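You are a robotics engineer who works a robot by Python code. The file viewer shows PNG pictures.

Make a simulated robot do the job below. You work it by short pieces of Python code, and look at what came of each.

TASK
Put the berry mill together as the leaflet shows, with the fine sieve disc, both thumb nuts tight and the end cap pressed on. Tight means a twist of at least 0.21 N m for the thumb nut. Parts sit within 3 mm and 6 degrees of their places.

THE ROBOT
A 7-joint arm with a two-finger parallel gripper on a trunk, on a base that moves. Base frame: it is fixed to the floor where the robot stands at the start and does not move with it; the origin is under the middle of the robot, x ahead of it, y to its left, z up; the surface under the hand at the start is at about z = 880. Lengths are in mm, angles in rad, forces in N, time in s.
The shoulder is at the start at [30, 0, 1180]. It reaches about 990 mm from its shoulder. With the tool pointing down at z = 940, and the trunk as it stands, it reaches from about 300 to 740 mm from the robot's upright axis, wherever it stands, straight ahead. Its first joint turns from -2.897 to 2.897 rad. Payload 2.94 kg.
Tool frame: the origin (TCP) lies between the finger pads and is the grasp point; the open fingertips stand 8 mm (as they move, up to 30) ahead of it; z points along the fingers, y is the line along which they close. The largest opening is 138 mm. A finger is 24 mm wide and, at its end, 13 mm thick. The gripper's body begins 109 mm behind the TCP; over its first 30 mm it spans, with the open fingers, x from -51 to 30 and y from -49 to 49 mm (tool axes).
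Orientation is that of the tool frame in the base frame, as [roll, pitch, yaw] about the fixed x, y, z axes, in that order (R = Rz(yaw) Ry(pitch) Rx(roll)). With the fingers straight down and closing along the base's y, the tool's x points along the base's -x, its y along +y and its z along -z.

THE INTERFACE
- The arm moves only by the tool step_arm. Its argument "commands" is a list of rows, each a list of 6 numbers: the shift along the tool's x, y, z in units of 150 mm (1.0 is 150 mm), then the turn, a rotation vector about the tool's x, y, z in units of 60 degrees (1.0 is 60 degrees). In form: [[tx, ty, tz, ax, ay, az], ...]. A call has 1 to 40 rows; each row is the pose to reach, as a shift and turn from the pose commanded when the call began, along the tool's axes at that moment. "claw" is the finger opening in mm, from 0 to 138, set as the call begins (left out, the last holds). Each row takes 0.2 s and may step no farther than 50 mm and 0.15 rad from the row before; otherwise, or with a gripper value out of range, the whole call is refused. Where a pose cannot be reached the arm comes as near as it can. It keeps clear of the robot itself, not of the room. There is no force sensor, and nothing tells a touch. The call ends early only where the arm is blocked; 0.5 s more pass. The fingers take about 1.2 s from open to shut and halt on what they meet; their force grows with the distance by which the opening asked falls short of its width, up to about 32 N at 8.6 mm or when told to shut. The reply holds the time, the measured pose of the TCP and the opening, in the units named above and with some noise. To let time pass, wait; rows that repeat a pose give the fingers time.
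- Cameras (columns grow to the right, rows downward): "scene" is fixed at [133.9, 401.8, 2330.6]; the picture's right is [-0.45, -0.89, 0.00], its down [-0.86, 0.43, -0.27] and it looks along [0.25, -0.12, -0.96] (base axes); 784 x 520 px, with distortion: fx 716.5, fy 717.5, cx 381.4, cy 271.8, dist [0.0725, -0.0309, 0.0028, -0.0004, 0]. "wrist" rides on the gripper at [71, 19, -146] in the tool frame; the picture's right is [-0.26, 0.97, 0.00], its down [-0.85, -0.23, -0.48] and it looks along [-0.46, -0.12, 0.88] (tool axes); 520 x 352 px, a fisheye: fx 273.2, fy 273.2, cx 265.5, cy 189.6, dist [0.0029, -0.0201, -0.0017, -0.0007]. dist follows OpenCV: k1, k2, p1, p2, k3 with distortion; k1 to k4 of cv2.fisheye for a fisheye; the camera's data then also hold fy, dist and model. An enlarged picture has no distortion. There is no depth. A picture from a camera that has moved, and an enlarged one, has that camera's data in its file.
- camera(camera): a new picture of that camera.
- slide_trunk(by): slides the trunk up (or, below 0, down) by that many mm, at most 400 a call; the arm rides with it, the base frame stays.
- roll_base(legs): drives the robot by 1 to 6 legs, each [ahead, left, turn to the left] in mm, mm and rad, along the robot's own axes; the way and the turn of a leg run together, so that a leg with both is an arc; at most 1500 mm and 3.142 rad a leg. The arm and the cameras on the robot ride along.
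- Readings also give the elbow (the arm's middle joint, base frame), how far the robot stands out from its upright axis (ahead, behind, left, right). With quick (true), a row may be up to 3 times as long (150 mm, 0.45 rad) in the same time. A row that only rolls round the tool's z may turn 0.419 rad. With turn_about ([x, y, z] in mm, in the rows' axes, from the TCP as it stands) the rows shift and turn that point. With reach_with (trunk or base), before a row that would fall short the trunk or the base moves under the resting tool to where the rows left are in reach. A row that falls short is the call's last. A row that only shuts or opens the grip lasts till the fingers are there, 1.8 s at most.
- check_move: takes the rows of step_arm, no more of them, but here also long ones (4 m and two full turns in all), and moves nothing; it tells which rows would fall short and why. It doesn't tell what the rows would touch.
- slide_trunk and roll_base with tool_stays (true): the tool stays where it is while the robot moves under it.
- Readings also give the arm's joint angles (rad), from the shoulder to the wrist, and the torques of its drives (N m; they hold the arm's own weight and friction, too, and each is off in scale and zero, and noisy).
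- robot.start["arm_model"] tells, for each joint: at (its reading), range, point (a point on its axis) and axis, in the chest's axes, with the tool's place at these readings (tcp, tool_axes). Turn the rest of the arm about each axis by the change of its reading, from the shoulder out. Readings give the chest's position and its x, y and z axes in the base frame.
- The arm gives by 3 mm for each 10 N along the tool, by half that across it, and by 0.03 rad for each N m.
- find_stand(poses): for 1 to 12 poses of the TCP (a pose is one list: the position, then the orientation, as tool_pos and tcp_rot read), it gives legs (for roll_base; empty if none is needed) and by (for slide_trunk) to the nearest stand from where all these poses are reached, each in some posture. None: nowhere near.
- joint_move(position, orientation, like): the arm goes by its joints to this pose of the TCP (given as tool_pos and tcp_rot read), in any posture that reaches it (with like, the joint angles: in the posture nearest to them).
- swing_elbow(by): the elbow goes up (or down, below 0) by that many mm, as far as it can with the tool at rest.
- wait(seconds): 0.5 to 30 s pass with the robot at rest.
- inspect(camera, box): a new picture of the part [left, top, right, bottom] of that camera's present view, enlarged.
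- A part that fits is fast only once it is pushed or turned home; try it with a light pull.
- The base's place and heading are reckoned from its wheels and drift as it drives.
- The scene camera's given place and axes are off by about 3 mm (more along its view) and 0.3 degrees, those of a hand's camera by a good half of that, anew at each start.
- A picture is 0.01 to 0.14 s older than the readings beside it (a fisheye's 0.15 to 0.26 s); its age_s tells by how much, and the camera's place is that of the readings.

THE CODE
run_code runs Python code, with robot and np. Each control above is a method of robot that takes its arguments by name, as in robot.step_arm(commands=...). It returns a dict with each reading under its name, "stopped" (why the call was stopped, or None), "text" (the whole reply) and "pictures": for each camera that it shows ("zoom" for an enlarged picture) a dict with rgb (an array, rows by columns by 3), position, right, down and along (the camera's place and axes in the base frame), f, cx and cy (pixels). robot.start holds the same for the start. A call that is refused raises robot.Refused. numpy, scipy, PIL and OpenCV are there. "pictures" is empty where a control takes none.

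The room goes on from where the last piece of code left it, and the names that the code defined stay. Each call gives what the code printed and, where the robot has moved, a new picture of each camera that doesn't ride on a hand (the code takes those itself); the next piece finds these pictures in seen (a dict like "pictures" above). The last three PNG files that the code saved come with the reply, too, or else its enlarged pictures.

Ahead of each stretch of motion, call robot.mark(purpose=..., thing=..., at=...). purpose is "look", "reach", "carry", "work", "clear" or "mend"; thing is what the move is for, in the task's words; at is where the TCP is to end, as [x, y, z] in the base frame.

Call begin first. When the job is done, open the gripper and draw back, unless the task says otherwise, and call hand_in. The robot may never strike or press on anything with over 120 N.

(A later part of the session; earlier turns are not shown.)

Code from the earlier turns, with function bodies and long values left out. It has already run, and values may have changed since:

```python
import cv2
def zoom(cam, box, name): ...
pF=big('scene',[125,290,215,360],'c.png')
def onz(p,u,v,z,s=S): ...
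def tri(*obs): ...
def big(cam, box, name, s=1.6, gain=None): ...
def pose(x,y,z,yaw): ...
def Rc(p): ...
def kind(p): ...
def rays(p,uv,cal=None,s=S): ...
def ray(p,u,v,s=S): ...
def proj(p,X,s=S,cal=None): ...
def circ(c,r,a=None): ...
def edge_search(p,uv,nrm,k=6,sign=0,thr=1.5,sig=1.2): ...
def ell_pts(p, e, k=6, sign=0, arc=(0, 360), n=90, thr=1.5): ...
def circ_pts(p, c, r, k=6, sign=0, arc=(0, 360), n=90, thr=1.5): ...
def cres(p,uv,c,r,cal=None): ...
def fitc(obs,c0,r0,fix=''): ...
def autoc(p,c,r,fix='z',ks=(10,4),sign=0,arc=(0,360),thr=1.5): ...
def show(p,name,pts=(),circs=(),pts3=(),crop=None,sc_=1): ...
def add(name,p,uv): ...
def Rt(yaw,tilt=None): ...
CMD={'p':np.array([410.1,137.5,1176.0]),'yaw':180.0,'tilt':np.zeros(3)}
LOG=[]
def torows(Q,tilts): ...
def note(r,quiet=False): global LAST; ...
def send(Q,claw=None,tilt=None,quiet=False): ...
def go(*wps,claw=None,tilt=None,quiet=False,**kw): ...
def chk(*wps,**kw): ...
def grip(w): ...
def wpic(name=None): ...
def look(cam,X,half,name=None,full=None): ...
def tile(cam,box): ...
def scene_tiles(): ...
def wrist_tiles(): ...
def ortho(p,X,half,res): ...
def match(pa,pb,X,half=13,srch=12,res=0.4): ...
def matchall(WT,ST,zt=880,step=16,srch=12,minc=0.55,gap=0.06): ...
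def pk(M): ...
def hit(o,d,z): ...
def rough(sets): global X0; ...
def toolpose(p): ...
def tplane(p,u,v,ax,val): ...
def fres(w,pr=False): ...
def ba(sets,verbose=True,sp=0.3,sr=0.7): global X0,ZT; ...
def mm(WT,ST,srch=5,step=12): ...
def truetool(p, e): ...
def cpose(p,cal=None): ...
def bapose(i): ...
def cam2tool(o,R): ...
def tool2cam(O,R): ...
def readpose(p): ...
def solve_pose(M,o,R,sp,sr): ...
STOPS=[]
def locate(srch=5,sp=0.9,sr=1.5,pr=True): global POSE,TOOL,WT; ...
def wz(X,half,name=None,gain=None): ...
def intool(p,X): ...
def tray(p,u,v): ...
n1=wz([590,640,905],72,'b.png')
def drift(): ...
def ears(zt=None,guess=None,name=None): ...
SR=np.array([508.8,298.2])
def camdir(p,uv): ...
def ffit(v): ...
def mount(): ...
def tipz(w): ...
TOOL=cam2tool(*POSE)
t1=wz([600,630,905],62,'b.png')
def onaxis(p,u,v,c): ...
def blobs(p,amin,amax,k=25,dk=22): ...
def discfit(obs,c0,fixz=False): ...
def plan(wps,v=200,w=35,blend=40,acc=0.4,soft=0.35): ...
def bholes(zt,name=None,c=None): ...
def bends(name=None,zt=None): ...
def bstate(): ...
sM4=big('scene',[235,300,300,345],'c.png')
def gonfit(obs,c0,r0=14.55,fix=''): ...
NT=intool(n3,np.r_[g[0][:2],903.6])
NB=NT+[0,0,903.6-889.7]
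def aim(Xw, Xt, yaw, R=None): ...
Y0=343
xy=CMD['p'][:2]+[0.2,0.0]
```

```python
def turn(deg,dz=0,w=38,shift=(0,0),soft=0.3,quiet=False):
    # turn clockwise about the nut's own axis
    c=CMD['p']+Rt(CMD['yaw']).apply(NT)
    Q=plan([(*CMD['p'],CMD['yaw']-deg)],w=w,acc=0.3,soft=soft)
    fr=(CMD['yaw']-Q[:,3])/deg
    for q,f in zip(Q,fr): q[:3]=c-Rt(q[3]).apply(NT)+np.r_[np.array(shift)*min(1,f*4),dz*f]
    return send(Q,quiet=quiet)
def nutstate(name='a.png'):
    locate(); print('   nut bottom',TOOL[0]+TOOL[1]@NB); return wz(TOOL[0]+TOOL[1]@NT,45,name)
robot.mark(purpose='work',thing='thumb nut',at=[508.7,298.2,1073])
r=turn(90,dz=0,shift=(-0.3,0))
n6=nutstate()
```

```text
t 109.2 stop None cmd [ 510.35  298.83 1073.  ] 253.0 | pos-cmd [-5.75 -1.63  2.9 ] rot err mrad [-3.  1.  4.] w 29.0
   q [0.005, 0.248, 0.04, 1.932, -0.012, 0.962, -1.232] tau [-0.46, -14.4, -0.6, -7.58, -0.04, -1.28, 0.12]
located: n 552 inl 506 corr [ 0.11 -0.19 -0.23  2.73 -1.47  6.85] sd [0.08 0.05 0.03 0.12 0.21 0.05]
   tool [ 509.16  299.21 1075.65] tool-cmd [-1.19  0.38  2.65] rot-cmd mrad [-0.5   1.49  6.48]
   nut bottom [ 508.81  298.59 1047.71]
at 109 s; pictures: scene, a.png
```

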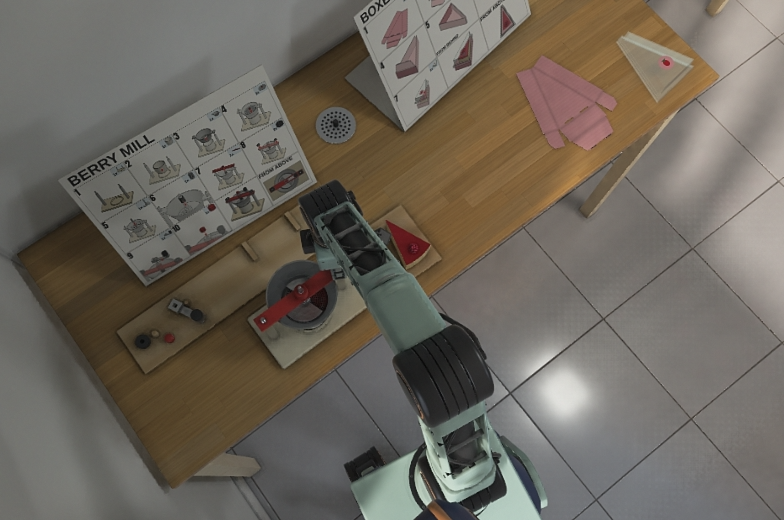

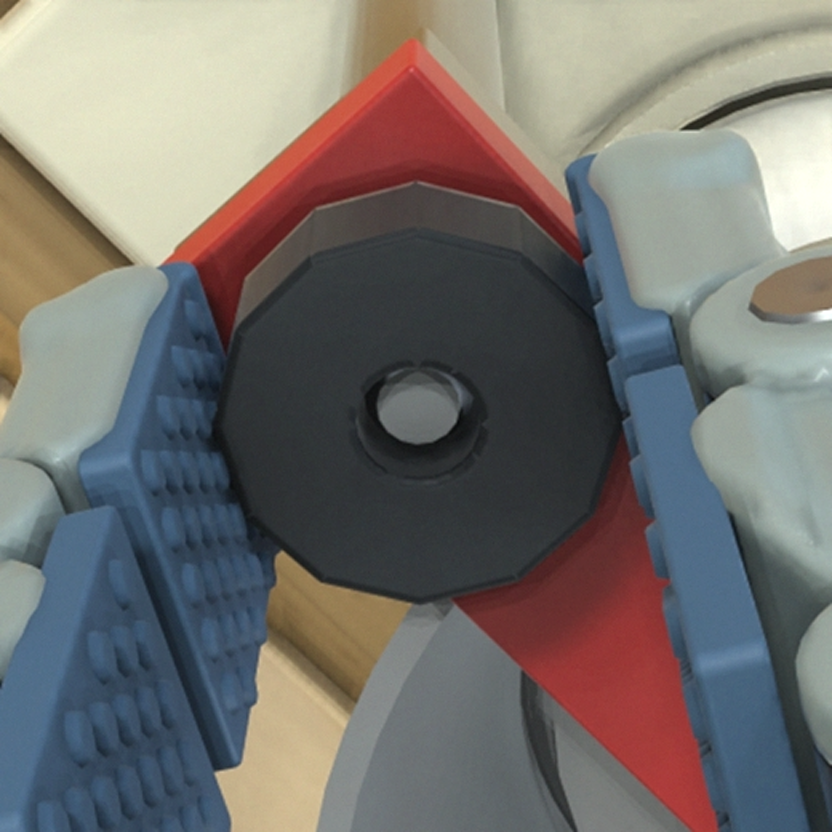

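```python
def studdepth(p):
    # height of the nut's top over the stud's top, from the stud's end face in the bore
    return None
r=turn(115,dz=-0.3,shift=(-0.8,-0.2),soft=0.05)
if r['joint torques'][6]<0.28: r=turn(115,dz=-0.3)
n7=nutstate()
```

```text
t 112.9 stop None cmd [ 509.55  297.37 1072.7 ] 138.0 | pos-cmd [-3.65 -1.47  2.6 ] rot err mrad [-6. -0.  6.] w 29.0
   q [-0.278, 0.257, -0.284, 1.936, 0.082, 0.96, 0.686] tau [0.57, -12.5, -2.1, -4.76, -0.46, 0.06, 0.11]
t 116.9 stop None cmd [ 508.41  297.91 1072.4 ] 23.0 | pos-cmd [-3.21 -2.51  2.4 ] rot err mrad [-2. -5.  4.] w 29.0
   q [-0.539, 0.283, -0.59, 1.944, 0.188, 0.96, 2.599] tau [0.66, -12.4, -1.51, -6.0, 0.01, 0.71, 0.07]
located: n 587 inl 482 corr [ 0.21  2.11 -0.99  0.39  2.74 12.58] sd [0.06 0.05 0.02 0.07 0.17 0.04]
   tool [ 507.44  297.87 1074.78] tool-cmd [-0.97 -0.03  2.38] rot-cmd mrad [-1.35 -4.08 12.81]
   nut bottom [ 508.38  297.97 1046.84]
at 117 s; pictures: scene, a.png
```

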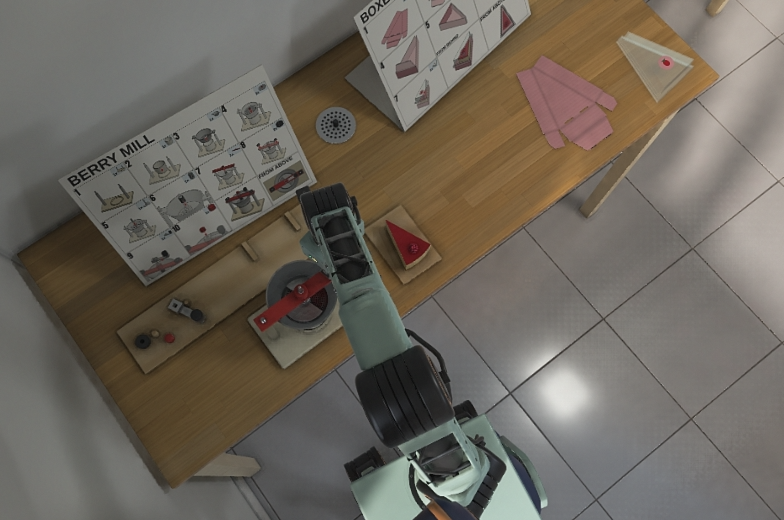

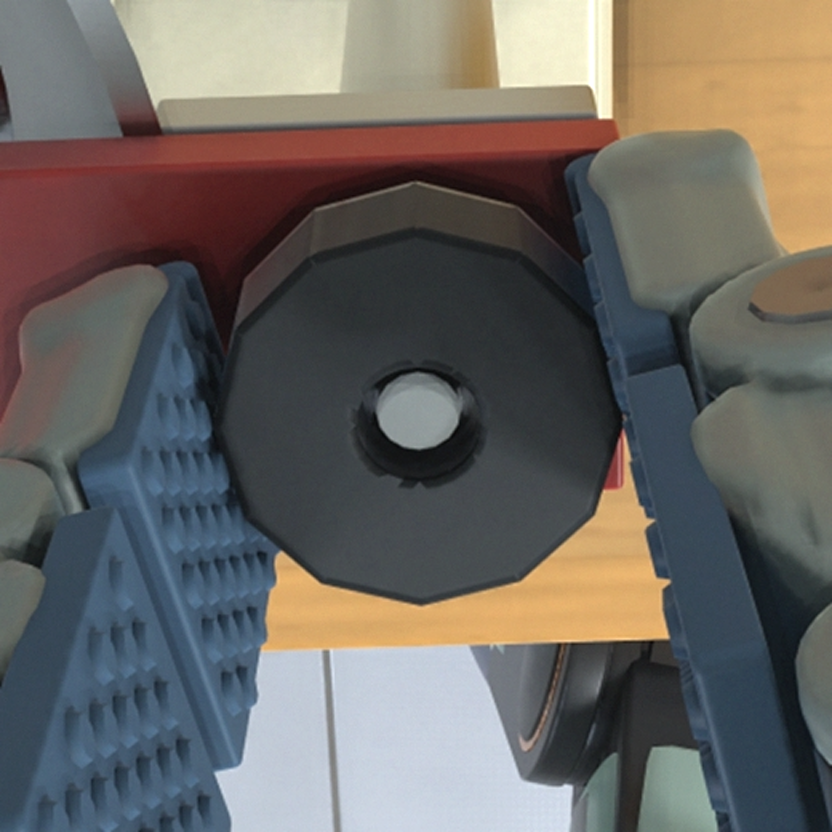

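```python
def unwind(deg,to,claw=38,dry=False):
    # open, lift to 'to' on the axis in the first rows, then plain rolls
    y0=CMD['yaw']; p0=CMD['p']
    head=[(p0+(np.array(to)-p0)*0.5,0.0),(np.array(to,float),5.0)]
    rem=deg-5; n=int(np.ceil((rem-26)/23.0)); steps=[14]+[(rem-26)/n]*n+[9,3]
    Q=[np.r_[p,y0+a] for p,a in head]; y=y0+5
    for s_ in steps: y+=s_; Q.append(np.r_[to,y])
    Q=np.array(Q)
    if dry: print(robot.check_move(commands=torows(Q,[CMD['tilt']]*len(Q)))['text']); return
    return send(Q,claw=claw)
AX=np.array([509.4,298.2])
unwind(330,[*AX,1075.5],dry=True)
robot.mark(purpose='work',thing='thumb nut',at=[508.7,298.2,1076])
r=unwind(330,[*AX,1075.5])
locate(); n8=wz([*SR,1060],45,'a.png')
```

```text
would fall short: row 11, 12, 13, 14, 15 (row 11: joint 6, 7 at its end (1 is at the shoulder); short by 1.0 mm and 1.414 rad; another posture of the arm reaches the last pose; with reach_with the robot looks for a place from which the rows are in reach)
t 120.9 stop None cmd [ 509.4  298.2 1075.5] 353.0 | pos-cmd [-4.4 -1.2  0.7] rot err mrad [-0.  4.  0.] w 37.8
   q [0.171, 0.251, 0.229, 1.936, -0.07, 0.962, -2.927] tau [0.06, -17.13, -0.19, -6.88, -0.08, -0.16, 0.08]
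located: n 330 inl 278 corr [-0.07  0.41 -0.08  0.13 -0.27 -0.02] sd [0.07 0.07 0.03 0.11 0.17 0.06]
   tool [ 507.81  298.23 1075.89] tool-cmd [-1.59  0.03  0.39] rot-cmd mrad [-1.48  1.41 -1.9 ]
at 121 s; pictures: scene, a.png
```

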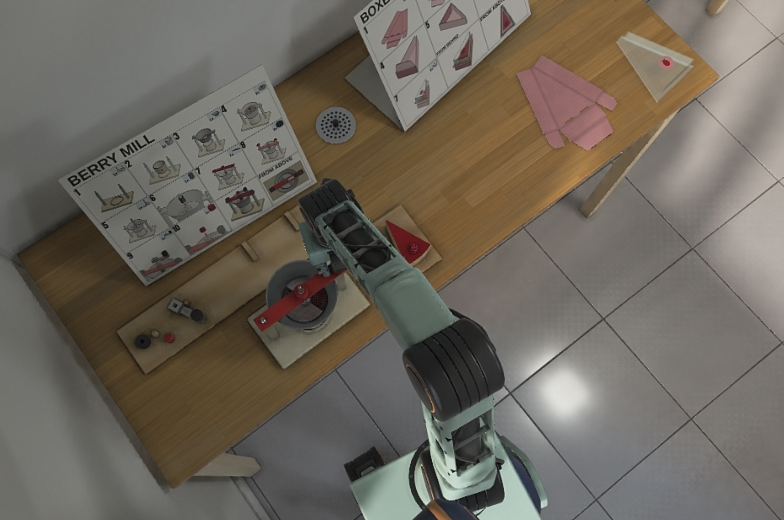

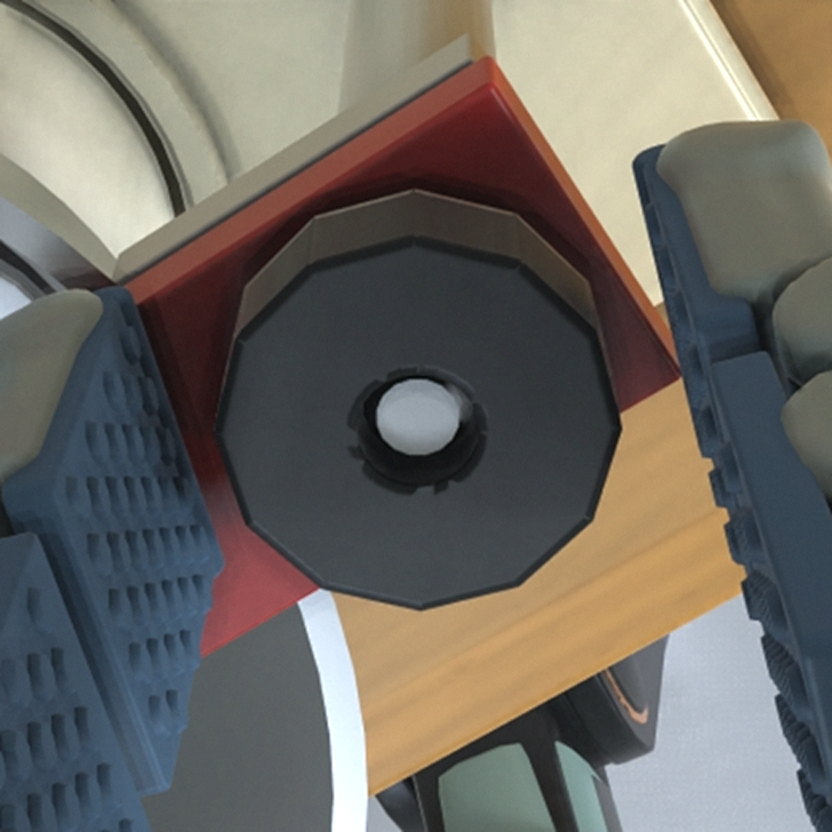

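```python
NT=intool(n8,[508.65,298.2,1060.7]); NB=NT+[0,0,13.9]; print(NT)
robot.mark(purpose='work',thing='thumb nut',at=[508.7,298.2,1075])
r=grip(18)
r=turn(172,dz=-0.6,shift=(-0.5,0),soft=0.05,w=40)
if r['joint torques'][6]<0.28: r=turn(170,dz=-0.6,w=40)
n9=nutstate()
```

```text
[ 0.81 -0.08 15.19]
t 121.6 stop None cmd [ 509.4  298.2 1075.5] 353.0 | pos-cmd [-4.4 -1.1  0.7] rot err mrad [-0.  4.  0.] w 28.0
   q [0.171, 0.251, 0.229, 1.936, -0.068, 0.962, -2.927] tau [0.3, -16.63, -0.29, -6.67, -0.2, -0.12, 0.06]
t 126.7 stop None cmd [ 510.53  298.27 1074.9 ] 181.0 | pos-cmd [-4.93 -2.57 -0.2 ] rot err mrad [-4.  5. -2.] w 28.0
   q [-0.176, 0.253, -0.166, 1.932, 0.045, 0.962, -0.023] tau [-0.97, -16.53, -0.53, -8.83, 0.39, -0.54, 0.02]
t 131.8 stop None cmd [ 508.93  297.95 1074.3 ] 11.0 | pos-cmd [-4.93 -1.45 -0.4 ] rot err mrad [-0.  2.  2.] w 28.0
   q [-0.592, 0.298, -0.658, 1.941, 0.222, 0.97, 2.782] tau [0.33, -14.68, -2.75, -7.53, -0.14, 0.13, 0.1]
located: n 37 inl 5 corr [ 2.29  0.98 -0.39  0.99 -1.97  2.11] sd [0.46 0.46 0.72 1.31 1.31 1.46]
   tool [ 509.19  299.15 1074.01] tool-cmd [ 0.26  1.2  -0.29] rot-cmd mrad [-0.05 -2.46  0.88]
   nut bottom [ 510.14  299.41 1044.92]
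at 132 s; pictures: scene, a.png
```

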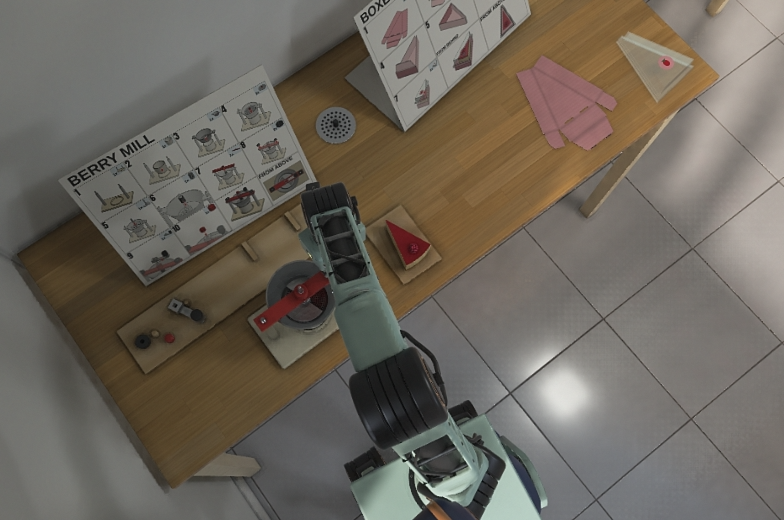

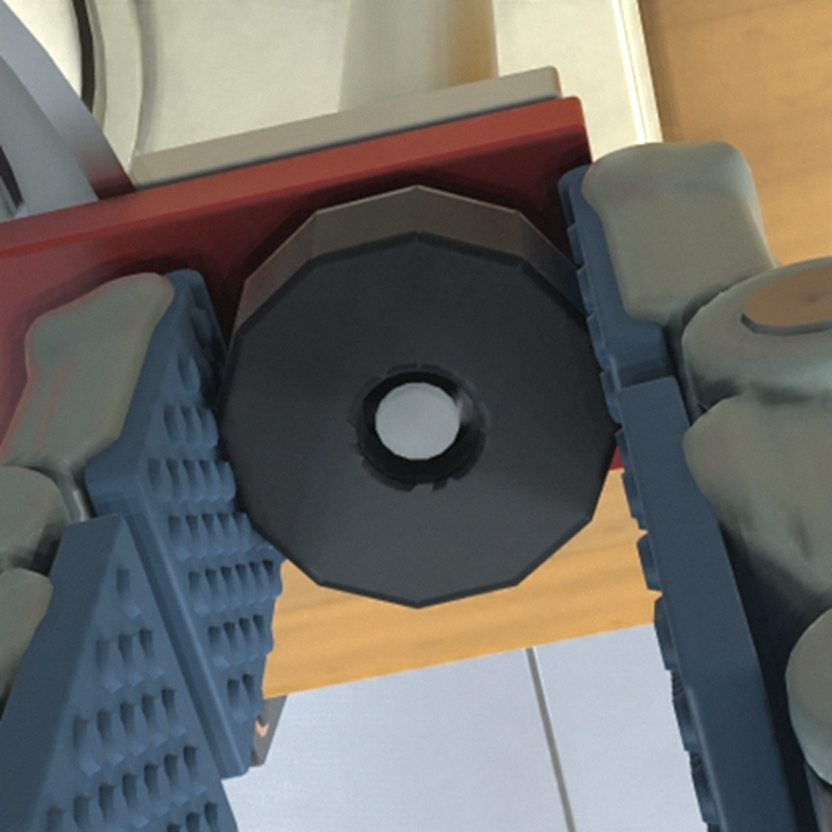

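```python
STOPS.pop()
locate(srch=12,sr=np.array([1.5,1.5,12.])); print('nut bottom',TOOL[0]+TOOL[1]@NB); n9['pose']=POSE
vE=[(418,232),(523,261),(592,333),(615,425),(591,519),(519,584),(419,608),(316,583),(241,516),(219,426),(242,335),(312,262)]
print(gonfit([(n9,vE)],[508.6,298.2,1059.5],14.48,fix='r'))
print('stud end',onaxis(n9,417,421,[508.7,298.2]))
print('bridge corner top',onz(n9,586,133,1044.7),onz(n8,492,92,1044.7))
```

```text
located: n 560 inl 489 corr [ 1.42  2.45 -0.45  0.45  1.47 38.42] sd [0.06 0.04 0.02 0.06 0.14 0.04]
   tool [ 507.67  297.93 1074.2 ] tool-cmd [-1.26 -0.02 -0.1 ] rot-cmd mrad [-0.58  0.96 37.19]
nut bottom [ 508.5   298.2  1045.11]
(array([ 508.1 ,  298.06, 1058.55,   14.7 ,   28.  ]), np.float64(0.148))
stud end (np.float64(1058.7529717768962), np.float64(0.10064558312779305))
bridge corner top [ 524.92  285.24 1044.7 ] [ 524.54  285.72 1044.7 ]
at 132 s; pictures: 967_zoom.png, 968_zoom.png, 969_zoom.png
```

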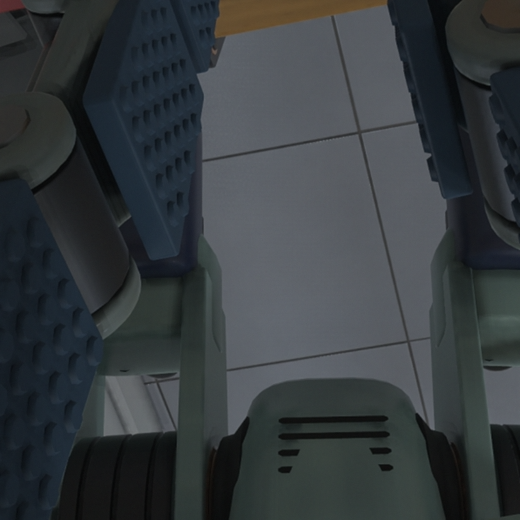

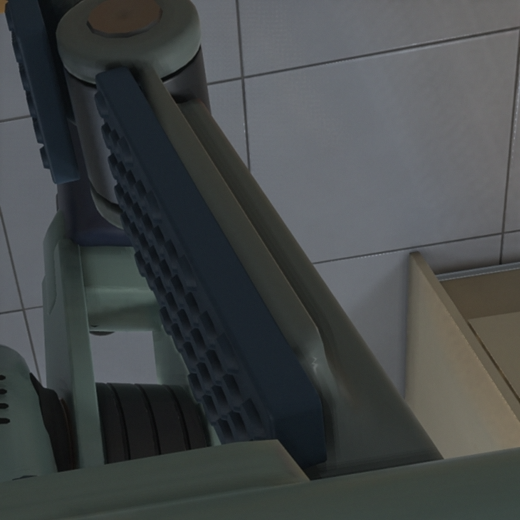

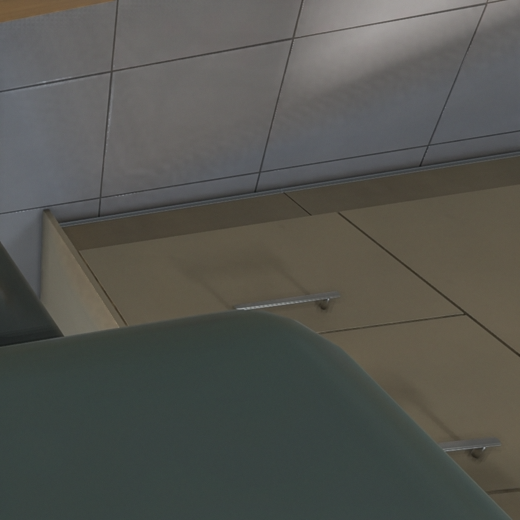

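```python
robot.mark(purpose='work',thing='thumb nut',at=[508.7,298.2,1075])
r=unwind(330,[509.4,298.2,1075.0])
r=grip(24)
tot=0
for st in (80,40,30,30,30,30,30,30):
    r=turn(st,dz=-1.25*st/360,shift=(-0.4,0) if tot==0 else (0,0),w=38,soft=0.05); tot+=st
    if r['joint torques'][6]>0.22 or r['stopped']: break
print(tot)
locate(srch=12,sr=np.array([1.5,1.5,12.])); print('nut bottom',TOOL[0]+TOOL[1]@NB); n10=wz([*SR,1059],45,'a.png')
```

```text
t 136.1 stop None cmd [ 509.4  298.2 1075. ] 341.0 | pos-cmd [-4.  -1.3  0.6] rot err mrad [-0.  1.  1.] w 37.7
   q [0.187, 0.251, 0.246, 1.939, -0.073, 0.958, -2.714] tau [0.98, -15.75, 0.13, -7.29, -0.27, 0.04, 0.13]
t 136.7 stop None cmd [ 509.4  298.2 1075. ] 341.0 | pos-cmd [-4.2 -1.6  0.5] rot err mrad [-0.  1.  1.] w 28.0
   q [0.187, 0.251, 0.246, 1.939, -0.073, 0.958, -2.714] tau [0.43, -16.97, -0.23, -6.85, 0.04, -0.16, 0.0]
t 139.7 stop None cmd [ 509.84  298.82 1074.72] 261.0 | pos-cmd [-4.24 -2.02  0.48] rot err mrad [-4. -0.  1.] w 26.9
   q [-0.028, 0.246, 0.003, 1.939, -0.003, 0.955, -1.377] tau [-0.32, -16.3, -1.2, -7.42, -0.14, 0.17, 0.07]
t 141.8 stop None cmd [ 510.36  298.6  1074.58] 221.0 | pos-cmd [-4.56 -1.9   0.52] rot err mrad [-1.  0. -4.] w 26.9
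   q [-0.106, 0.248, -0.089, 1.939, 0.026, 0.955, -0.703] tau [-0.21, -16.2, -0.88, -7.34, -0.1, 0.08, 0.14]
t 143.2 stop None cmd [ 510.58  298.24 1074.48] 191.0 | pos-cmd [-5.38 -1.64  0.32] rot err mrad [-3.  3.  2.] w 26.9
   q [-0.168, 0.251, -0.157, 1.936, 0.045, 0.958, -0.202] tau [-0.3, -16.52, -1.12, -7.8, 0.07, -0.44, 0.17]
t 144.7 stop None cmd [ 510.59  297.82 1074.37] 161.0 | pos-cmd [-5.29 -1.32  0.33] rot err mrad [-4.  3.  2.] w 26.9
   q [-0.229, 0.257, -0.229, 1.934, 0.066, 0.96, 0.302] tau [0.32, -16.86, -2.1, -8.49, -0.52, -1.12, 0.08]
t 146.1 stop None cmd [ 510.39  297.45 1074.27] 131.0 | pos-cmd [-5.19 -1.15  0.33] rot err mrad [-4.  5.  3.] w 26.9
   q [-0.293, 0.262, -0.302, 1.934, 0.089, 0.962, 0.803] tau [1.16, -16.44, -2.55, -8.91, -0.45, -1.15, 0.14]
t 147.6 stop None cmd [ 510.03  297.23 1074.17] 101.0 | pos-cmd [-5.03 -1.03  0.33] rot err mrad [-6.  2.  4.] w 26.9
   q [-0.36, 0.265, -0.379, 1.937, 0.113, 0.96, 1.307] tau [0.0, -16.48, -1.82, -7.94, -0.23, -0.44, 0.1]
t 149.0 stop None cmd [ 509.6   297.22 1074.06] 71.0 | pos-cmd [-4.8  -1.12  0.34] rot err mrad [-3.  4.  1.] w 26.9
   q [-0.424, 0.272, -0.457, 1.937, 0.143, 0.963, 1.805] tau [1.0, -15.46, -3.01, -7.02, -0.8, 0.3, 0.08]
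t 150.6 stop None cmd [ 509.23  297.42 1073.96] 41.0 | pos-cmd [-4.33 -1.32  0.74] rot err mrad [0. 3. 0.] w 26.9
   q [-0.494, 0.283, -0.541, 1.939, 0.176, 0.965, 2.3] tau [0.06, -14.79, -2.17, -6.91, -0.22, 0.0, 0.08]
300
located: n 564 inl 495 corr [ 0.45  0.25 -0.26  0.15 -1.14  5.3 ] sd [0.05 0.04 0.02 0.06 0.14 0.04]
   tool [ 507.68  297.55 1074.28] tool-cmd [-1.55  0.13  0.32] rot-cmd mrad [-0.2   0.99  0.38]
nut bottom [ 508.3   298.17 1045.19]
at 151 s; pictures: scene, a.png
```

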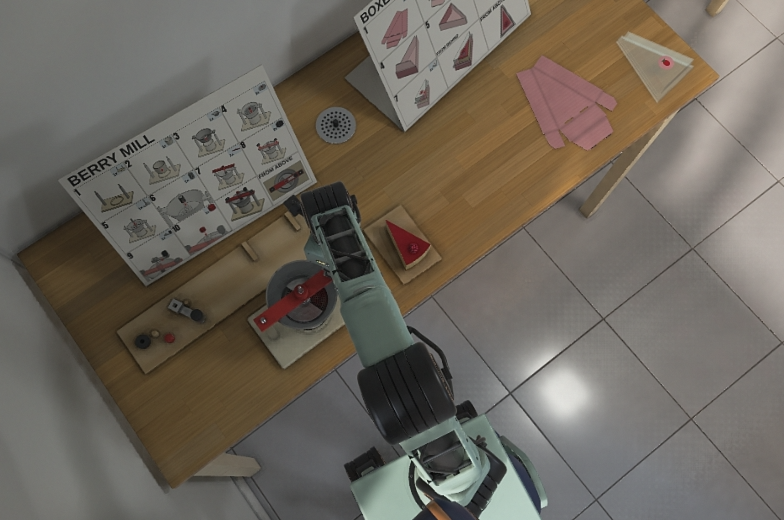

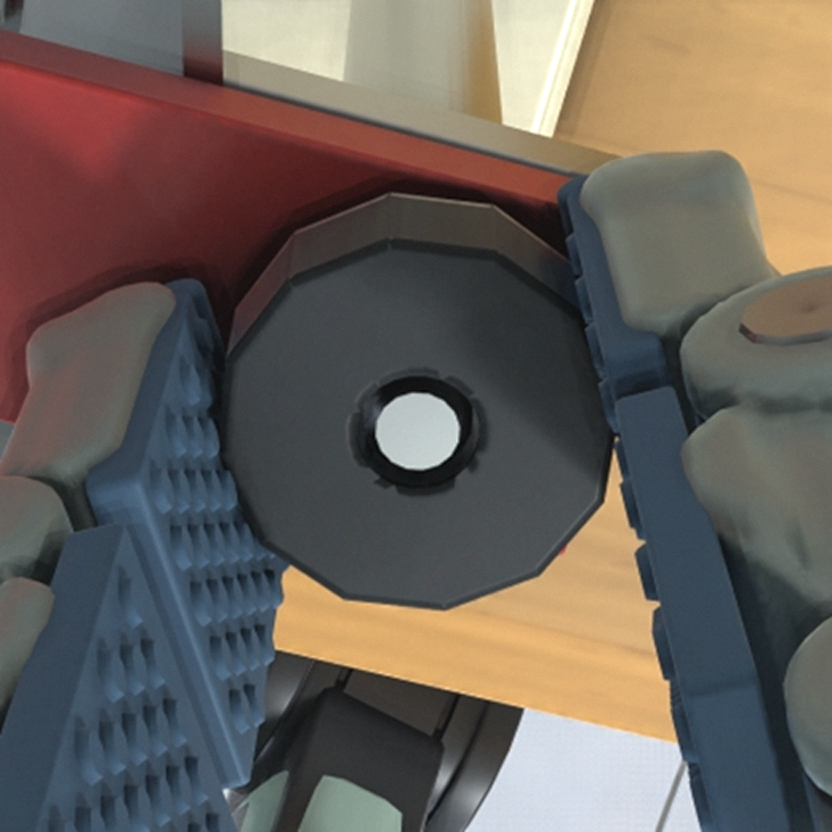

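```python
vF=[(389,239),(497,251),(578,310),(613,402),(603,500),(541,575),(444,610),(341,598),(258,540),(222,452),(230,358),(293,278)]
print('nut angle',gonfit([(n10,vF)],[508.6,298.2,1058.7],14.48,fix='zr'))
robot.mark(purpose='work',thing='thumb nut',at=[508.7,298.2,1074])
r=grip(16)
r=turn(8,w=12,soft=0.2)
locate(srch=8,sr=np.array([1.5,1.5,12.])); n11=wz([*SR,1059],45,'a.png')
```

```text
nut angle (array([ 508.51,  298.11, 1058.66,   14.48,    3.45]), np.float64(0.147))
t 151.1 stop None cmd [ 509.23  297.42 1073.96] 41.0 | pos-cmd [-4.33 -1.32  0.74] rot err mrad [0. 3. 0.] w 26.9
   q [-0.494, 0.283, -0.541, 1.939, 0.176, 0.965, 2.302] tau [0.35, -15.02, -1.98, -7.51, -0.14, 0.17, 0.01]
t 152.5 stop None cmd [ 509.15  297.5  1073.96] 33.0 | pos-cmd [-4.35 -1.3   0.64] rot err mrad [-0.  1.  3.] w 26.9
   q [-0.513, 0.284, -0.564, 1.941, 0.183, 0.965, 2.431] tau [0.81, -15.91, -2.99, -6.26, -0.91, 0.13, 0.07]
located: n 632 inl 563 corr [ 0.21  1.91  0.27 -1.64  1.5   3.52] sd [0.06 0.04 0.02 0.06 0.16 0.04]
   tool [ 507.69  297.7  1074.22] tool-cmd [-1.46  0.2   0.26] rot-cmd mrad [-0.95  0.93  3.2 ]
at 153 s; pictures: scene, a.png
```

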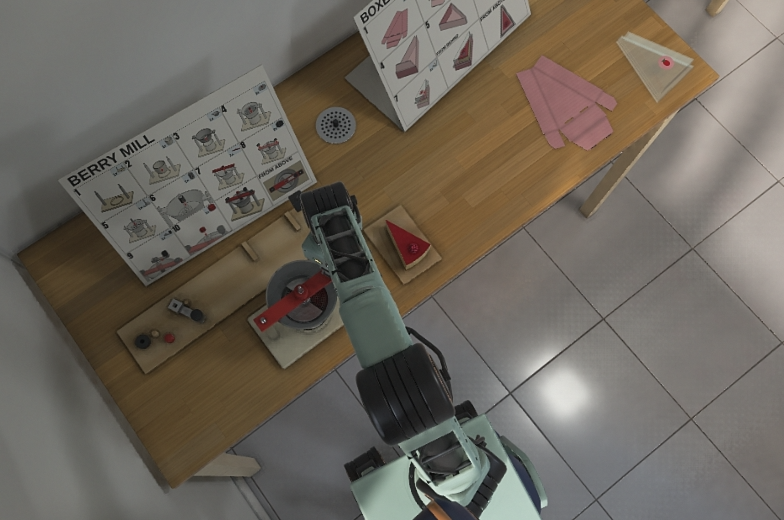

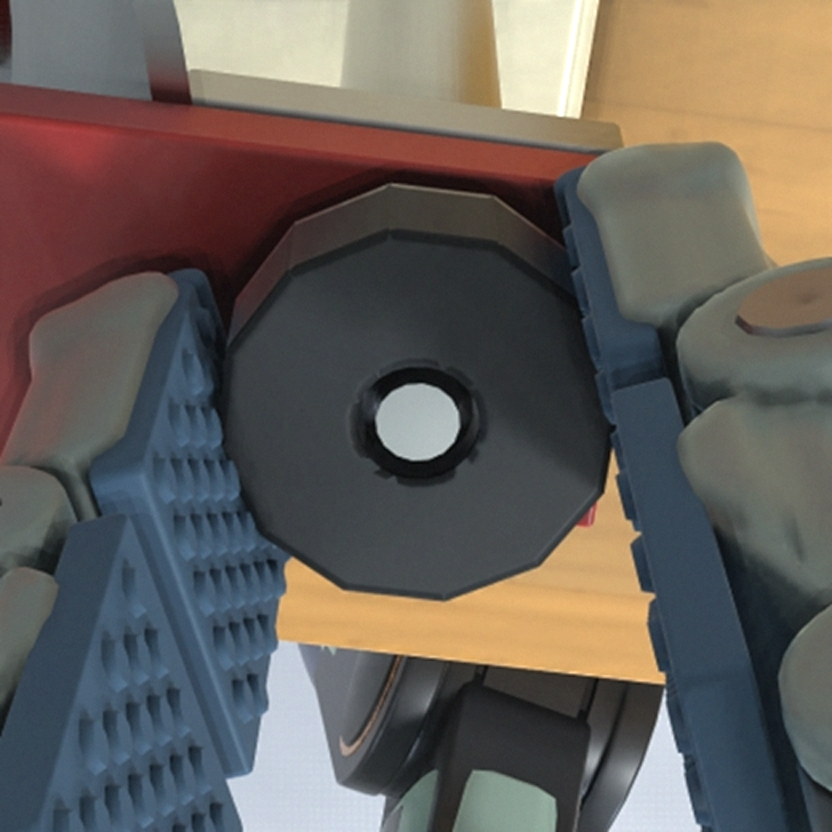

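```python
r=turn(28,dz=-0.1,w=25,soft=0.3)
locate(srch=8,sr=np.array([1.5,1.5,12.])); n12=wz([*SR,1059],45,'a.png')
```

```text
t 154.5 stop None cmd [ 508.99  297.86 1073.86] 5.0 | pos-cmd [-4.19 -1.46  0.64] rot err mrad [-1. -0.  5.] w 26.9
   q [-0.614, 0.305, -0.684, 1.941, 0.23, 0.972, 2.878] tau [-0.32, -14.75, -3.05, -7.17, -0.15, -0.01, 0.15]
located: n 544 inl 459 corr [ 1.16  0.24 -2.36 -1.45  0.86  5.41] sd [0.06 0.04 0.02 0.06 0.14 0.04]
   tool [ 507.72  298.23 1074.13] tool-cmd [-1.27  0.37  0.27] rot-cmd mrad [-3.17  1.93  5.43]
at 155 s; pictures: scene, a.png
```

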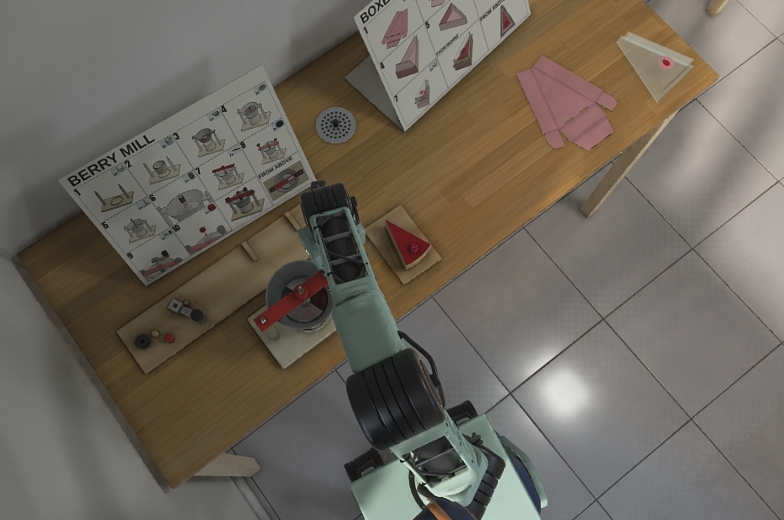

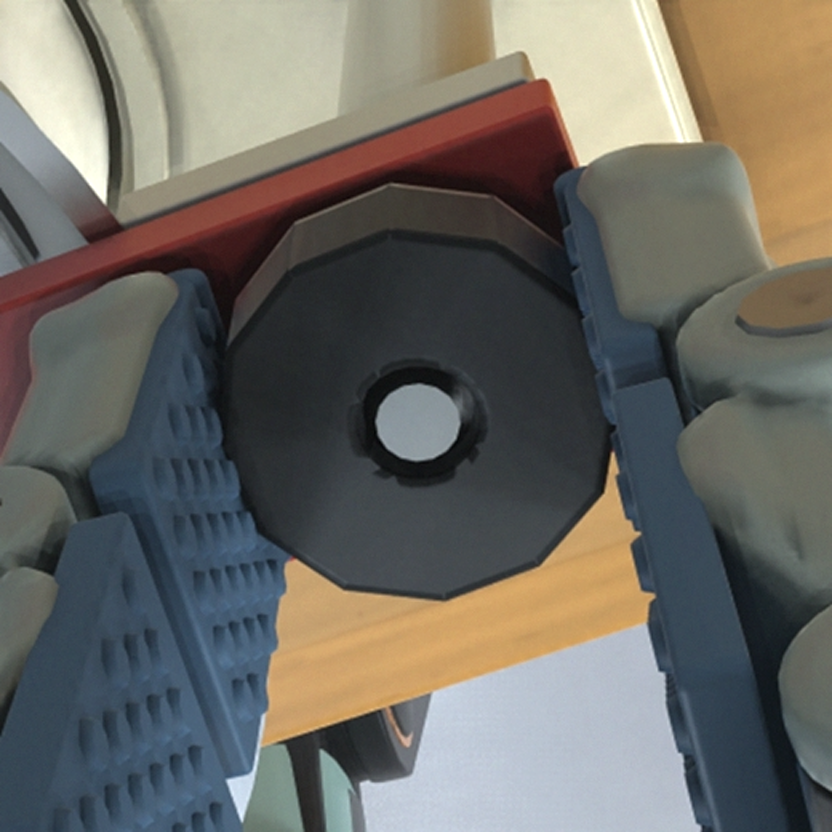

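```python
robot.mark(purpose='work',thing='thumb nut',at=[508.7,298.2,1074])
r=unwind(180,[510.3,298.1,1074.6],claw=37)
r=grip(22)
tot=0; NT=np.array([0.6,0.0,15.5])
for st in (25,25,25,25,25,25,25):
    r=turn(st,dz=-1.25*st/360,w=35,soft=0.05); tot+=st
    if r['joint torques'][6]>0.24 or r['stopped'] or r['width']>27.5: break
print(tot)
locate(srch=8,sr=np.array([1.5,1.5,12.])); n13=wz([*SR,1059],45,'a.png')
```

```text
t 157.6 stop None cmd [ 510.3  298.1 1074.6] 185.0 | pos-cmd [-4.  -2.2  0. ] rot err mrad [-2.  2. -1.] w 37.3
   q [-0.169, 0.253, -0.161, 1.936, 0.045, 0.956, -0.094] tau [0.61, -17.19, -1.01, -7.41, -0.11, -0.12, -0.04]
t 158.4 stop None cmd [ 510.3  298.1 1074.6] 185.0 | pos-cmd [-4.2 -2.5  0. ] rot err mrad [-2. -0. -1.] w 26.8
   q [-0.169, 0.251, -0.161, 1.936, 0.047, 0.956, -0.096] tau [0.19, -16.14, -0.99, -6.99, 0.06, 0.03, -0.02]
t 159.9 stop None cmd [ 510.27  297.84 1074.51] 160.0 | pos-cmd [-4.17 -2.44 -0.01] rot err mrad [-5.  1. -2.] w 26.8
   q [-0.22, 0.255, -0.22, 1.936, 0.065, 0.958, 0.325] tau [-0.45, -16.13, -1.58, -7.28, -0.4, 0.14, 0.11]
t 161.3 stop None cmd [ 510.13  297.62 1074.43] 135.0 | pos-cmd [-4.63 -1.32  1.27] rot err mrad [-4.  6. -0.] w 26.8
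   q [-0.272, 0.26, -0.279, 1.934, 0.084, 0.96, 0.742] tau [0.12, -16.95, -1.9, -6.92, 0.11, -0.27, 0.18]
t 162.7 stop None cmd [ 509.91  297.48 1074.34] 110.0 | pos-cmd [-4.51 -1.38  1.36] rot err mrad [-2.  4.  5.] w 26.8
   q [-0.325, 0.265, -0.342, 1.934, 0.106, 0.963, 1.152] tau [0.25, -15.78, -1.62, -7.37, 0.04, 0.22, 0.31]
75
located: n 192 inl 169 corr [ 0.39  1.11 -0.62  0.33 -0.55 14.36] sd [0.18 0.15 0.05 0.38 0.46 0.09]
   tool [ 509.44  297.18 1074.22] tool-cmd [-0.47 -0.3  -0.12] rot-cmd mrad [-1.81  5.75 16.24]
at 163 s; pictures: scene, a.png
```

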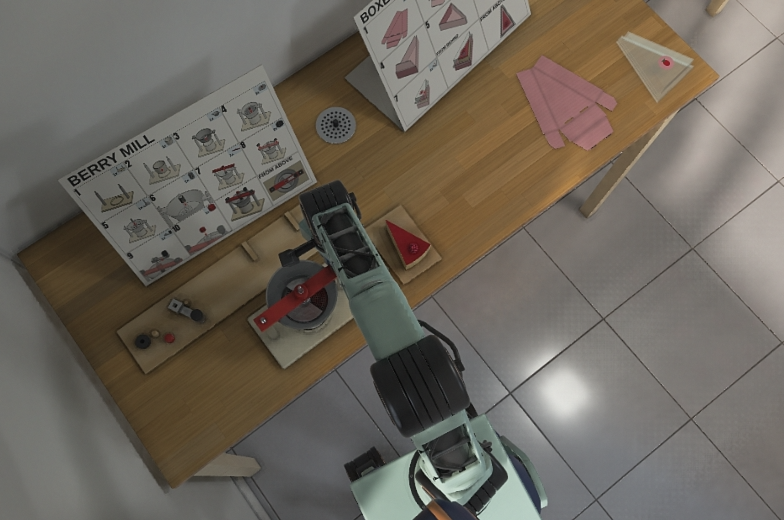

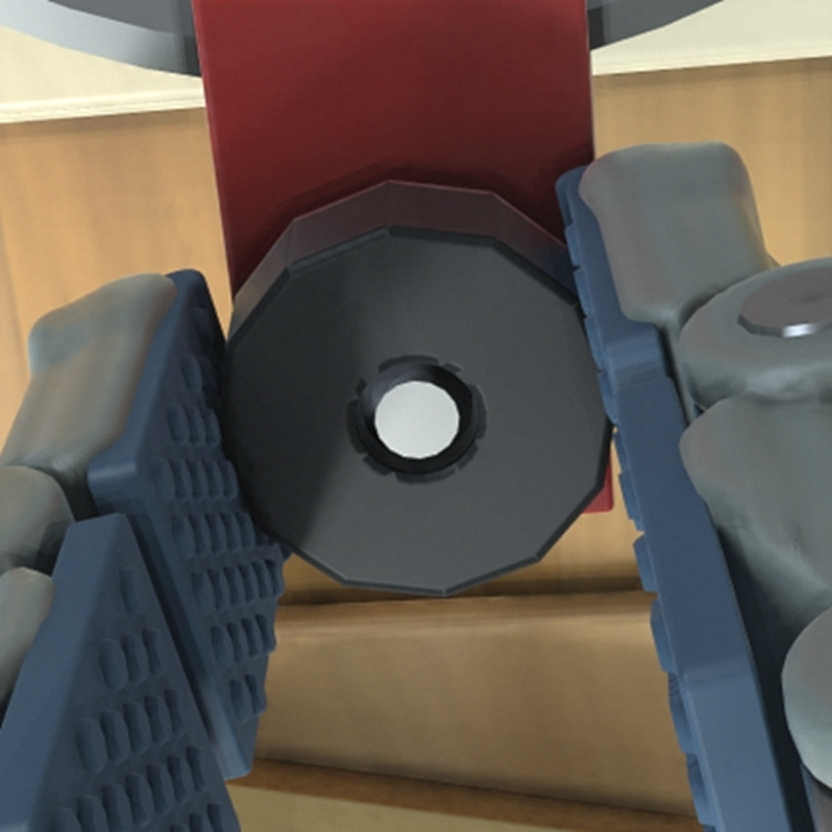

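```python
idle=[l[1]['joint torques'][6] for l in LOG[:45]]; print('idle',np.mean(idle),np.std(idle))
r=turn(15,dz=-0.05,w=20,soft=0.3)
locate(srch=8,sr=np.array([1.5,1.5,12.])); n14=wz([*SR,1059],45,'a.png')
sM5=big('scene',[235,300,300,345],None); print('stud L',onz(sM5,526,353,1058.9),onz(sM4,526,353,1058.9)); 
print('stand moved px',cv2.phaseCorrelate(sM4['rgb'][150:450,100:420].mean(2),sM5['rgb'][150:450,100:420].mean(2)))
```

```text
idle 0.06777777777777777 0.044516608081273765
t 164.3 stop None cmd [ 509.75  297.45 1074.29] 95.0 | pos-cmd [-4.55 -1.35  1.31] rot err mrad [-1.  4.  5.] w 26.8
   q [-0.358, 0.265, -0.38, 1.936, 0.117, 0.962, 1.405] tau [-0.24, -15.64, -2.1, -7.34, 0.12, -0.03, 0.2]
located: n 322 inl 293 corr [-0.17  1.36 -0.19  0.28 -1.72 10.38] sd [0.12 0.08 0.04 0.17 0.28 0.08]
   tool [ 509.    297.18 1074.25] tool-cmd [-0.75 -0.27 -0.04] rot-cmd mrad [-2.81  3.45 12.79]
stud L [ 477.81  465.36 1058.9 ] [ 477.81  465.36 1058.9 ]
stand moved px ((0.498344152329139, -0.22354729292629827), 1.0568212321823303)
at 164 s; pictures: scene, a.png
```

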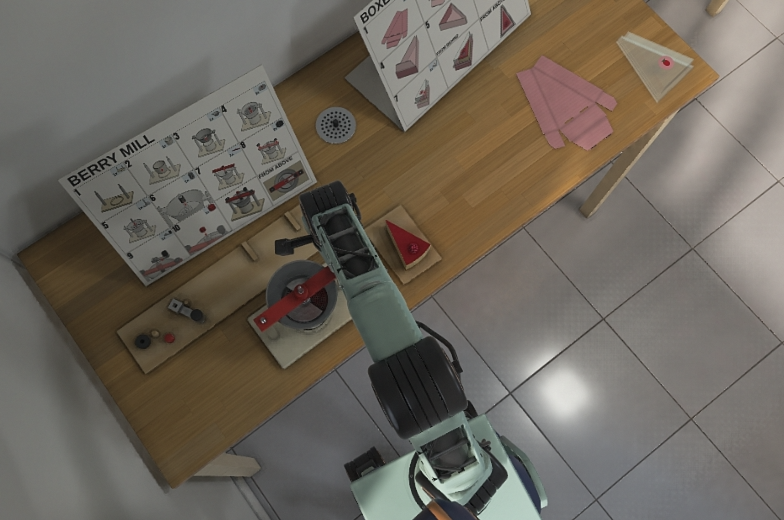

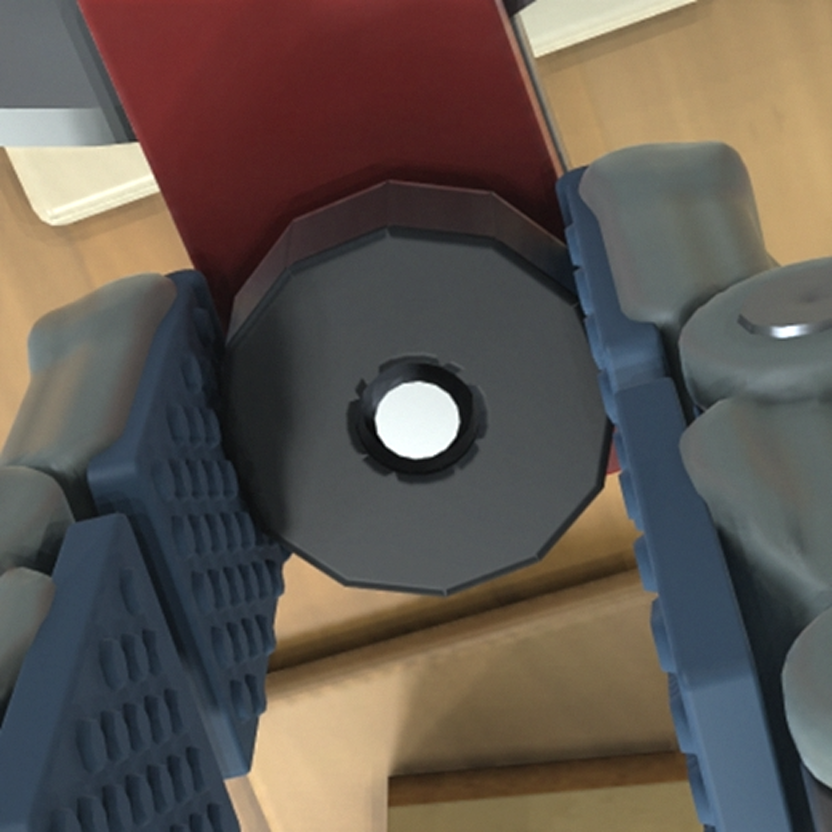

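```python
tot=0
for st in (20,15,15,15,15):
    r=turn(st,dz=-1.25*st/360,w=30,soft=0.1); tot+=st
    if r['joint torques'][6]>0.38 or r['stopped'] or r['width']>27.4: break
print(tot)
locate(srch=8,sr=np.array([1.5,1.5,12.])); n15=wz([*SR,1059],45,'a.png')
```

```text
t 165.8 stop None cmd [ 509.55  297.47 1074.22] 75.0 | pos-cmd [-4.55 -1.37  1.38] rot err mrad [-2.  6.  2.] w 26.8
   q [-0.401, 0.272, -0.433, 1.936, 0.138, 0.965, 1.737] tau [0.58, -15.64, -2.08, -6.81, -0.13, 0.12, 0.33]
t 167.0 stop None cmd [ 509.4   297.53 1074.17] 60.0 | pos-cmd [-5.6  -2.23  0.13] rot err mrad [-0.  4.  7.] w 26.8
   q [-0.435, 0.276, -0.471, 1.937, 0.152, 0.965, 1.983] tau [0.33, -15.79, -2.54, -7.18, 0.08, -0.01, 0.44]
35
located: n 546 inl 510 corr [ 0.2   0.7  -1.65 -1.49 -0.07 15.73] sd [0.09 0.04 0.02 0.08 0.22 0.04]
   tool [ 508.11  297.06 1074.11] tool-cmd [-1.29 -0.46 -0.05] rot-cmd mrad [-0.1   3.23 19.98]
at 167 s; pictures: scene, a.png
```

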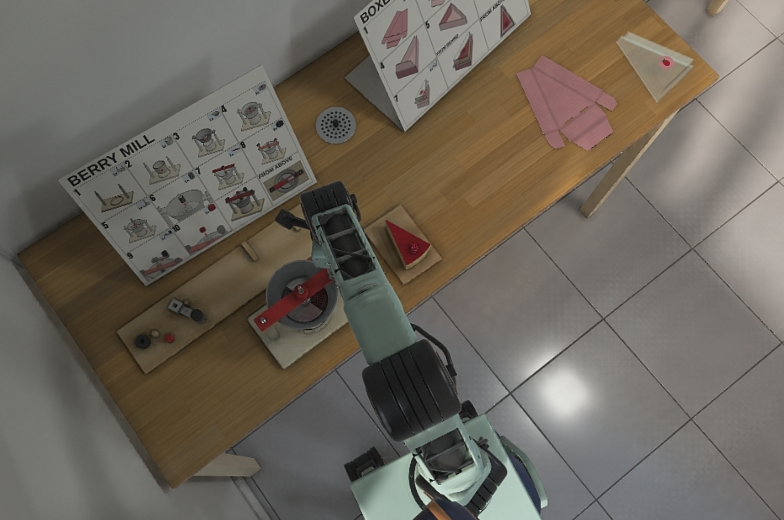

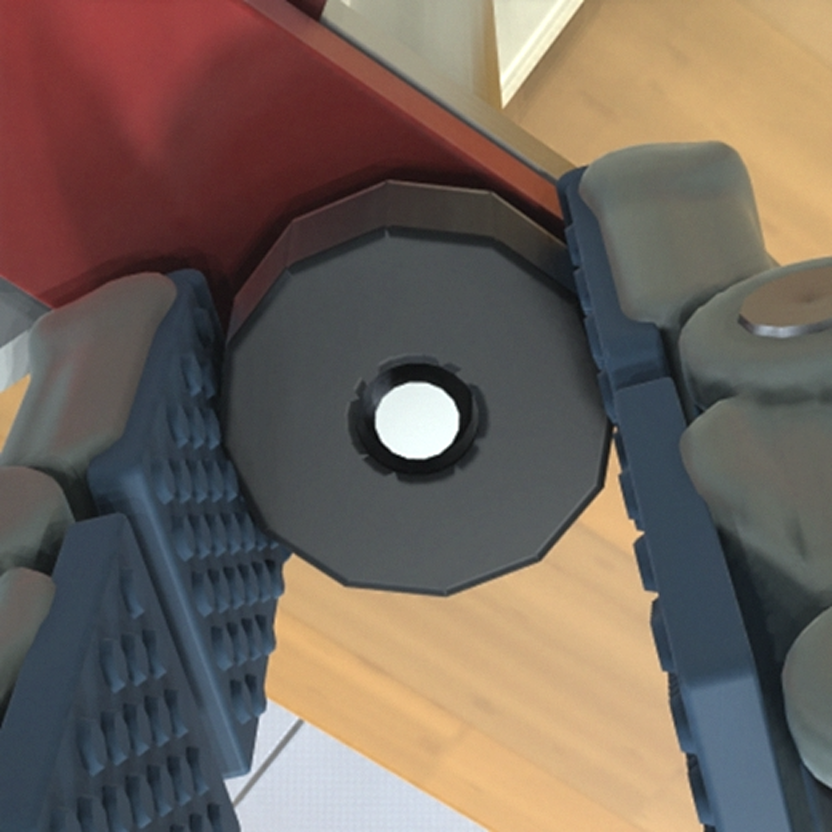

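```python
r=turn(10,dz=-0.03,w=20,soft=0.2)
print('nutL',tri((pF,300,607),(n1,605,705),(t1,692,532)))
print('peg1 top',tri((pF,432,508),(n1,575,624),(t1,577,503)))
print('cap top',tri((pF,611,569),(n1,643,560),(t1,550,358)))
print('peg2 top',tri((pF,812,150),(n1,402,311),(t1,148,467)))
print('knob top',tri((pF,933,296),(n1,485,284),(t1,255,297)))
print('crank hole',tri((pF,682,181),(n1,405,401),(t1,232,529)))
for a,b,c in (((664,103),(346,385),(182,586)),((597,210),(413,458),(287,566)),((709,264),(463,420),(282,473)),((771,157),(402,343),(175,490))):
    print('hub corner',tri((pF,*a),(n1,*b),(t1,*c)))
for a,b,c in (((1050,318),(586,240),(155,207)),((1005,398),(630,300),(237,193))):
    print('arm end',tri((pF,*a),(n1,*b),(t1,*c)))
vL=[(566,672),(590,659),(620,664),(644,684),(651,713),(641,735),(617,744),(587,737),(566,717),(560,694)]
vL2=[(713,466),(744,475),(762,498),(762,524),(741,562),(707,586),(670,594),(638,585),(620,562),(620,536),(643,497),(677,473)]
print(gonfit([(t1,vL2)],[585.5,706,903.6],14.48,fix='zr'))
```

```text
t 168.2 stop None cmd [ 509.32  297.59 1074.14] 50.0 | pos-cmd [-5.62 -2.29  0.16] rot err mrad [ 1.  4. 13.] w 26.8
   q [-0.457, 0.279, -0.499, 1.937, 0.162, 0.967, 2.142] tau [0.04, -15.56, -2.0, -6.47, 0.25, -0.1, 0.4]
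nutL (array([586.14, 704.68, 904.1 ]), [0.14, 0.07, 0.19])
peg1 top (array([591.15, 677.96, 904.66]), [0.78, 0.82, 0.6])
cap top (array([569.24, 655.16, 901.76]), [0.54, 0.74, 0.27])
peg2 top (array([621.28, 596.77, 902.48]), [0.33, 0.16, 0.26])
knob top (array([580.06, 584.68, 929.3 ]), [0.32, 0.24, 0.14])
crank hole (array([625.45, 618.83, 903.89]), [0.48, 0.17, 0.37])
hub corner (array([640.47, 616.92, 903.18]), [0.4, 0.29, 0.26])
hub corner (array([627.59, 633.97, 903.59]), [0.29, 0.18, 0.21])
hub corner (array([610.15, 620.53, 904.97]), [0.41, 0.47, 0.16])
hub corner (array([623.09, 604.05, 902.9 ]), [0.37, 0.27, 0.18])
arm end (array([577.96, 573.39, 893.22]), [0.66, 0.35, 0.42])
arm end (array([568.86, 585.83, 893.  ]), [0.39, 0.29, 0.21])
(array([585.92, 704.6 , 903.04,  14.48,  25.06]), np.float64(0.323))
at 168 s; pictures: scene
```

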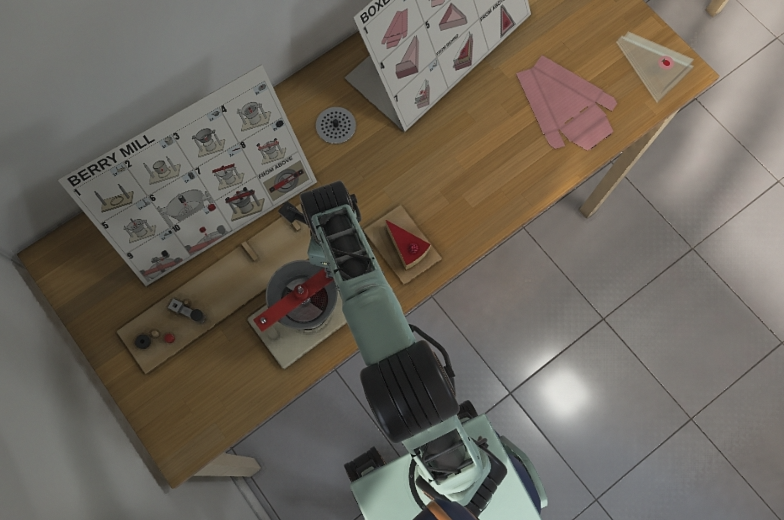

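```python
NL=np.array([586.05,704.65])
robot.mark(purpose='clear',thing='thumb nut',at=[509,298,1130])
r=grip(39)
robot.mark(purpose='reach',thing='thumb nut',at=[586,704.7,919])
wp=[(*CMD['p'][:2],1135,65),(583,690,1110,235),(NL[0]+0.8,NL[1],942,280,150)]
r=go(*wp,blend=45,w=41.5)
locate(srch=8,sr=np.array([1.5,1.5,8.])); W=wpic('a.png'); l1=wz([*NL,900],40,'b.png')
sD5=big('scene',[300,245,370,295],'c.png')
```

```text
t 168.8 stop None cmd [ 509.32  297.59 1074.14] 50.0 | pos-cmd [-5.62 -2.29  0.16] rot err mrad [1. 5. 2.] w 39.3
   q [-0.459, 0.279, -0.501, 1.937, 0.162, 0.967, 2.152] tau [-0.12, -15.05, -2.2, -6.78, -0.18, 0.01, 0.14]
t 175.7 stop None cmd [586.85 704.65 942.  ] 280.0 | pos-cmd [-3.65 -1.65 -1.1 ] rot err mrad [-2. -1. -3.] w 39.1
   q [-0.557, 1.047, 0.288, 0.997, -0.279, 1.129, -0.915] tau [0.45, -29.58, 1.17, -7.24, -0.02, -0.17, 0.02]
located: n 302 inl 254 corr [ 1.23  0.63  0.69 -2.6  -1.    0.75] sd [0.06 0.07 0.02 0.3  0.17 0.1 ]
   tool [586.9  705.27 941.34] tool-cmd [ 0.05  0.62 -0.66] rot-cmd mrad [-4.69 -0.7  -3.9 ]
at 176 s; pictures: scene, a.png, b.png, c.png
```

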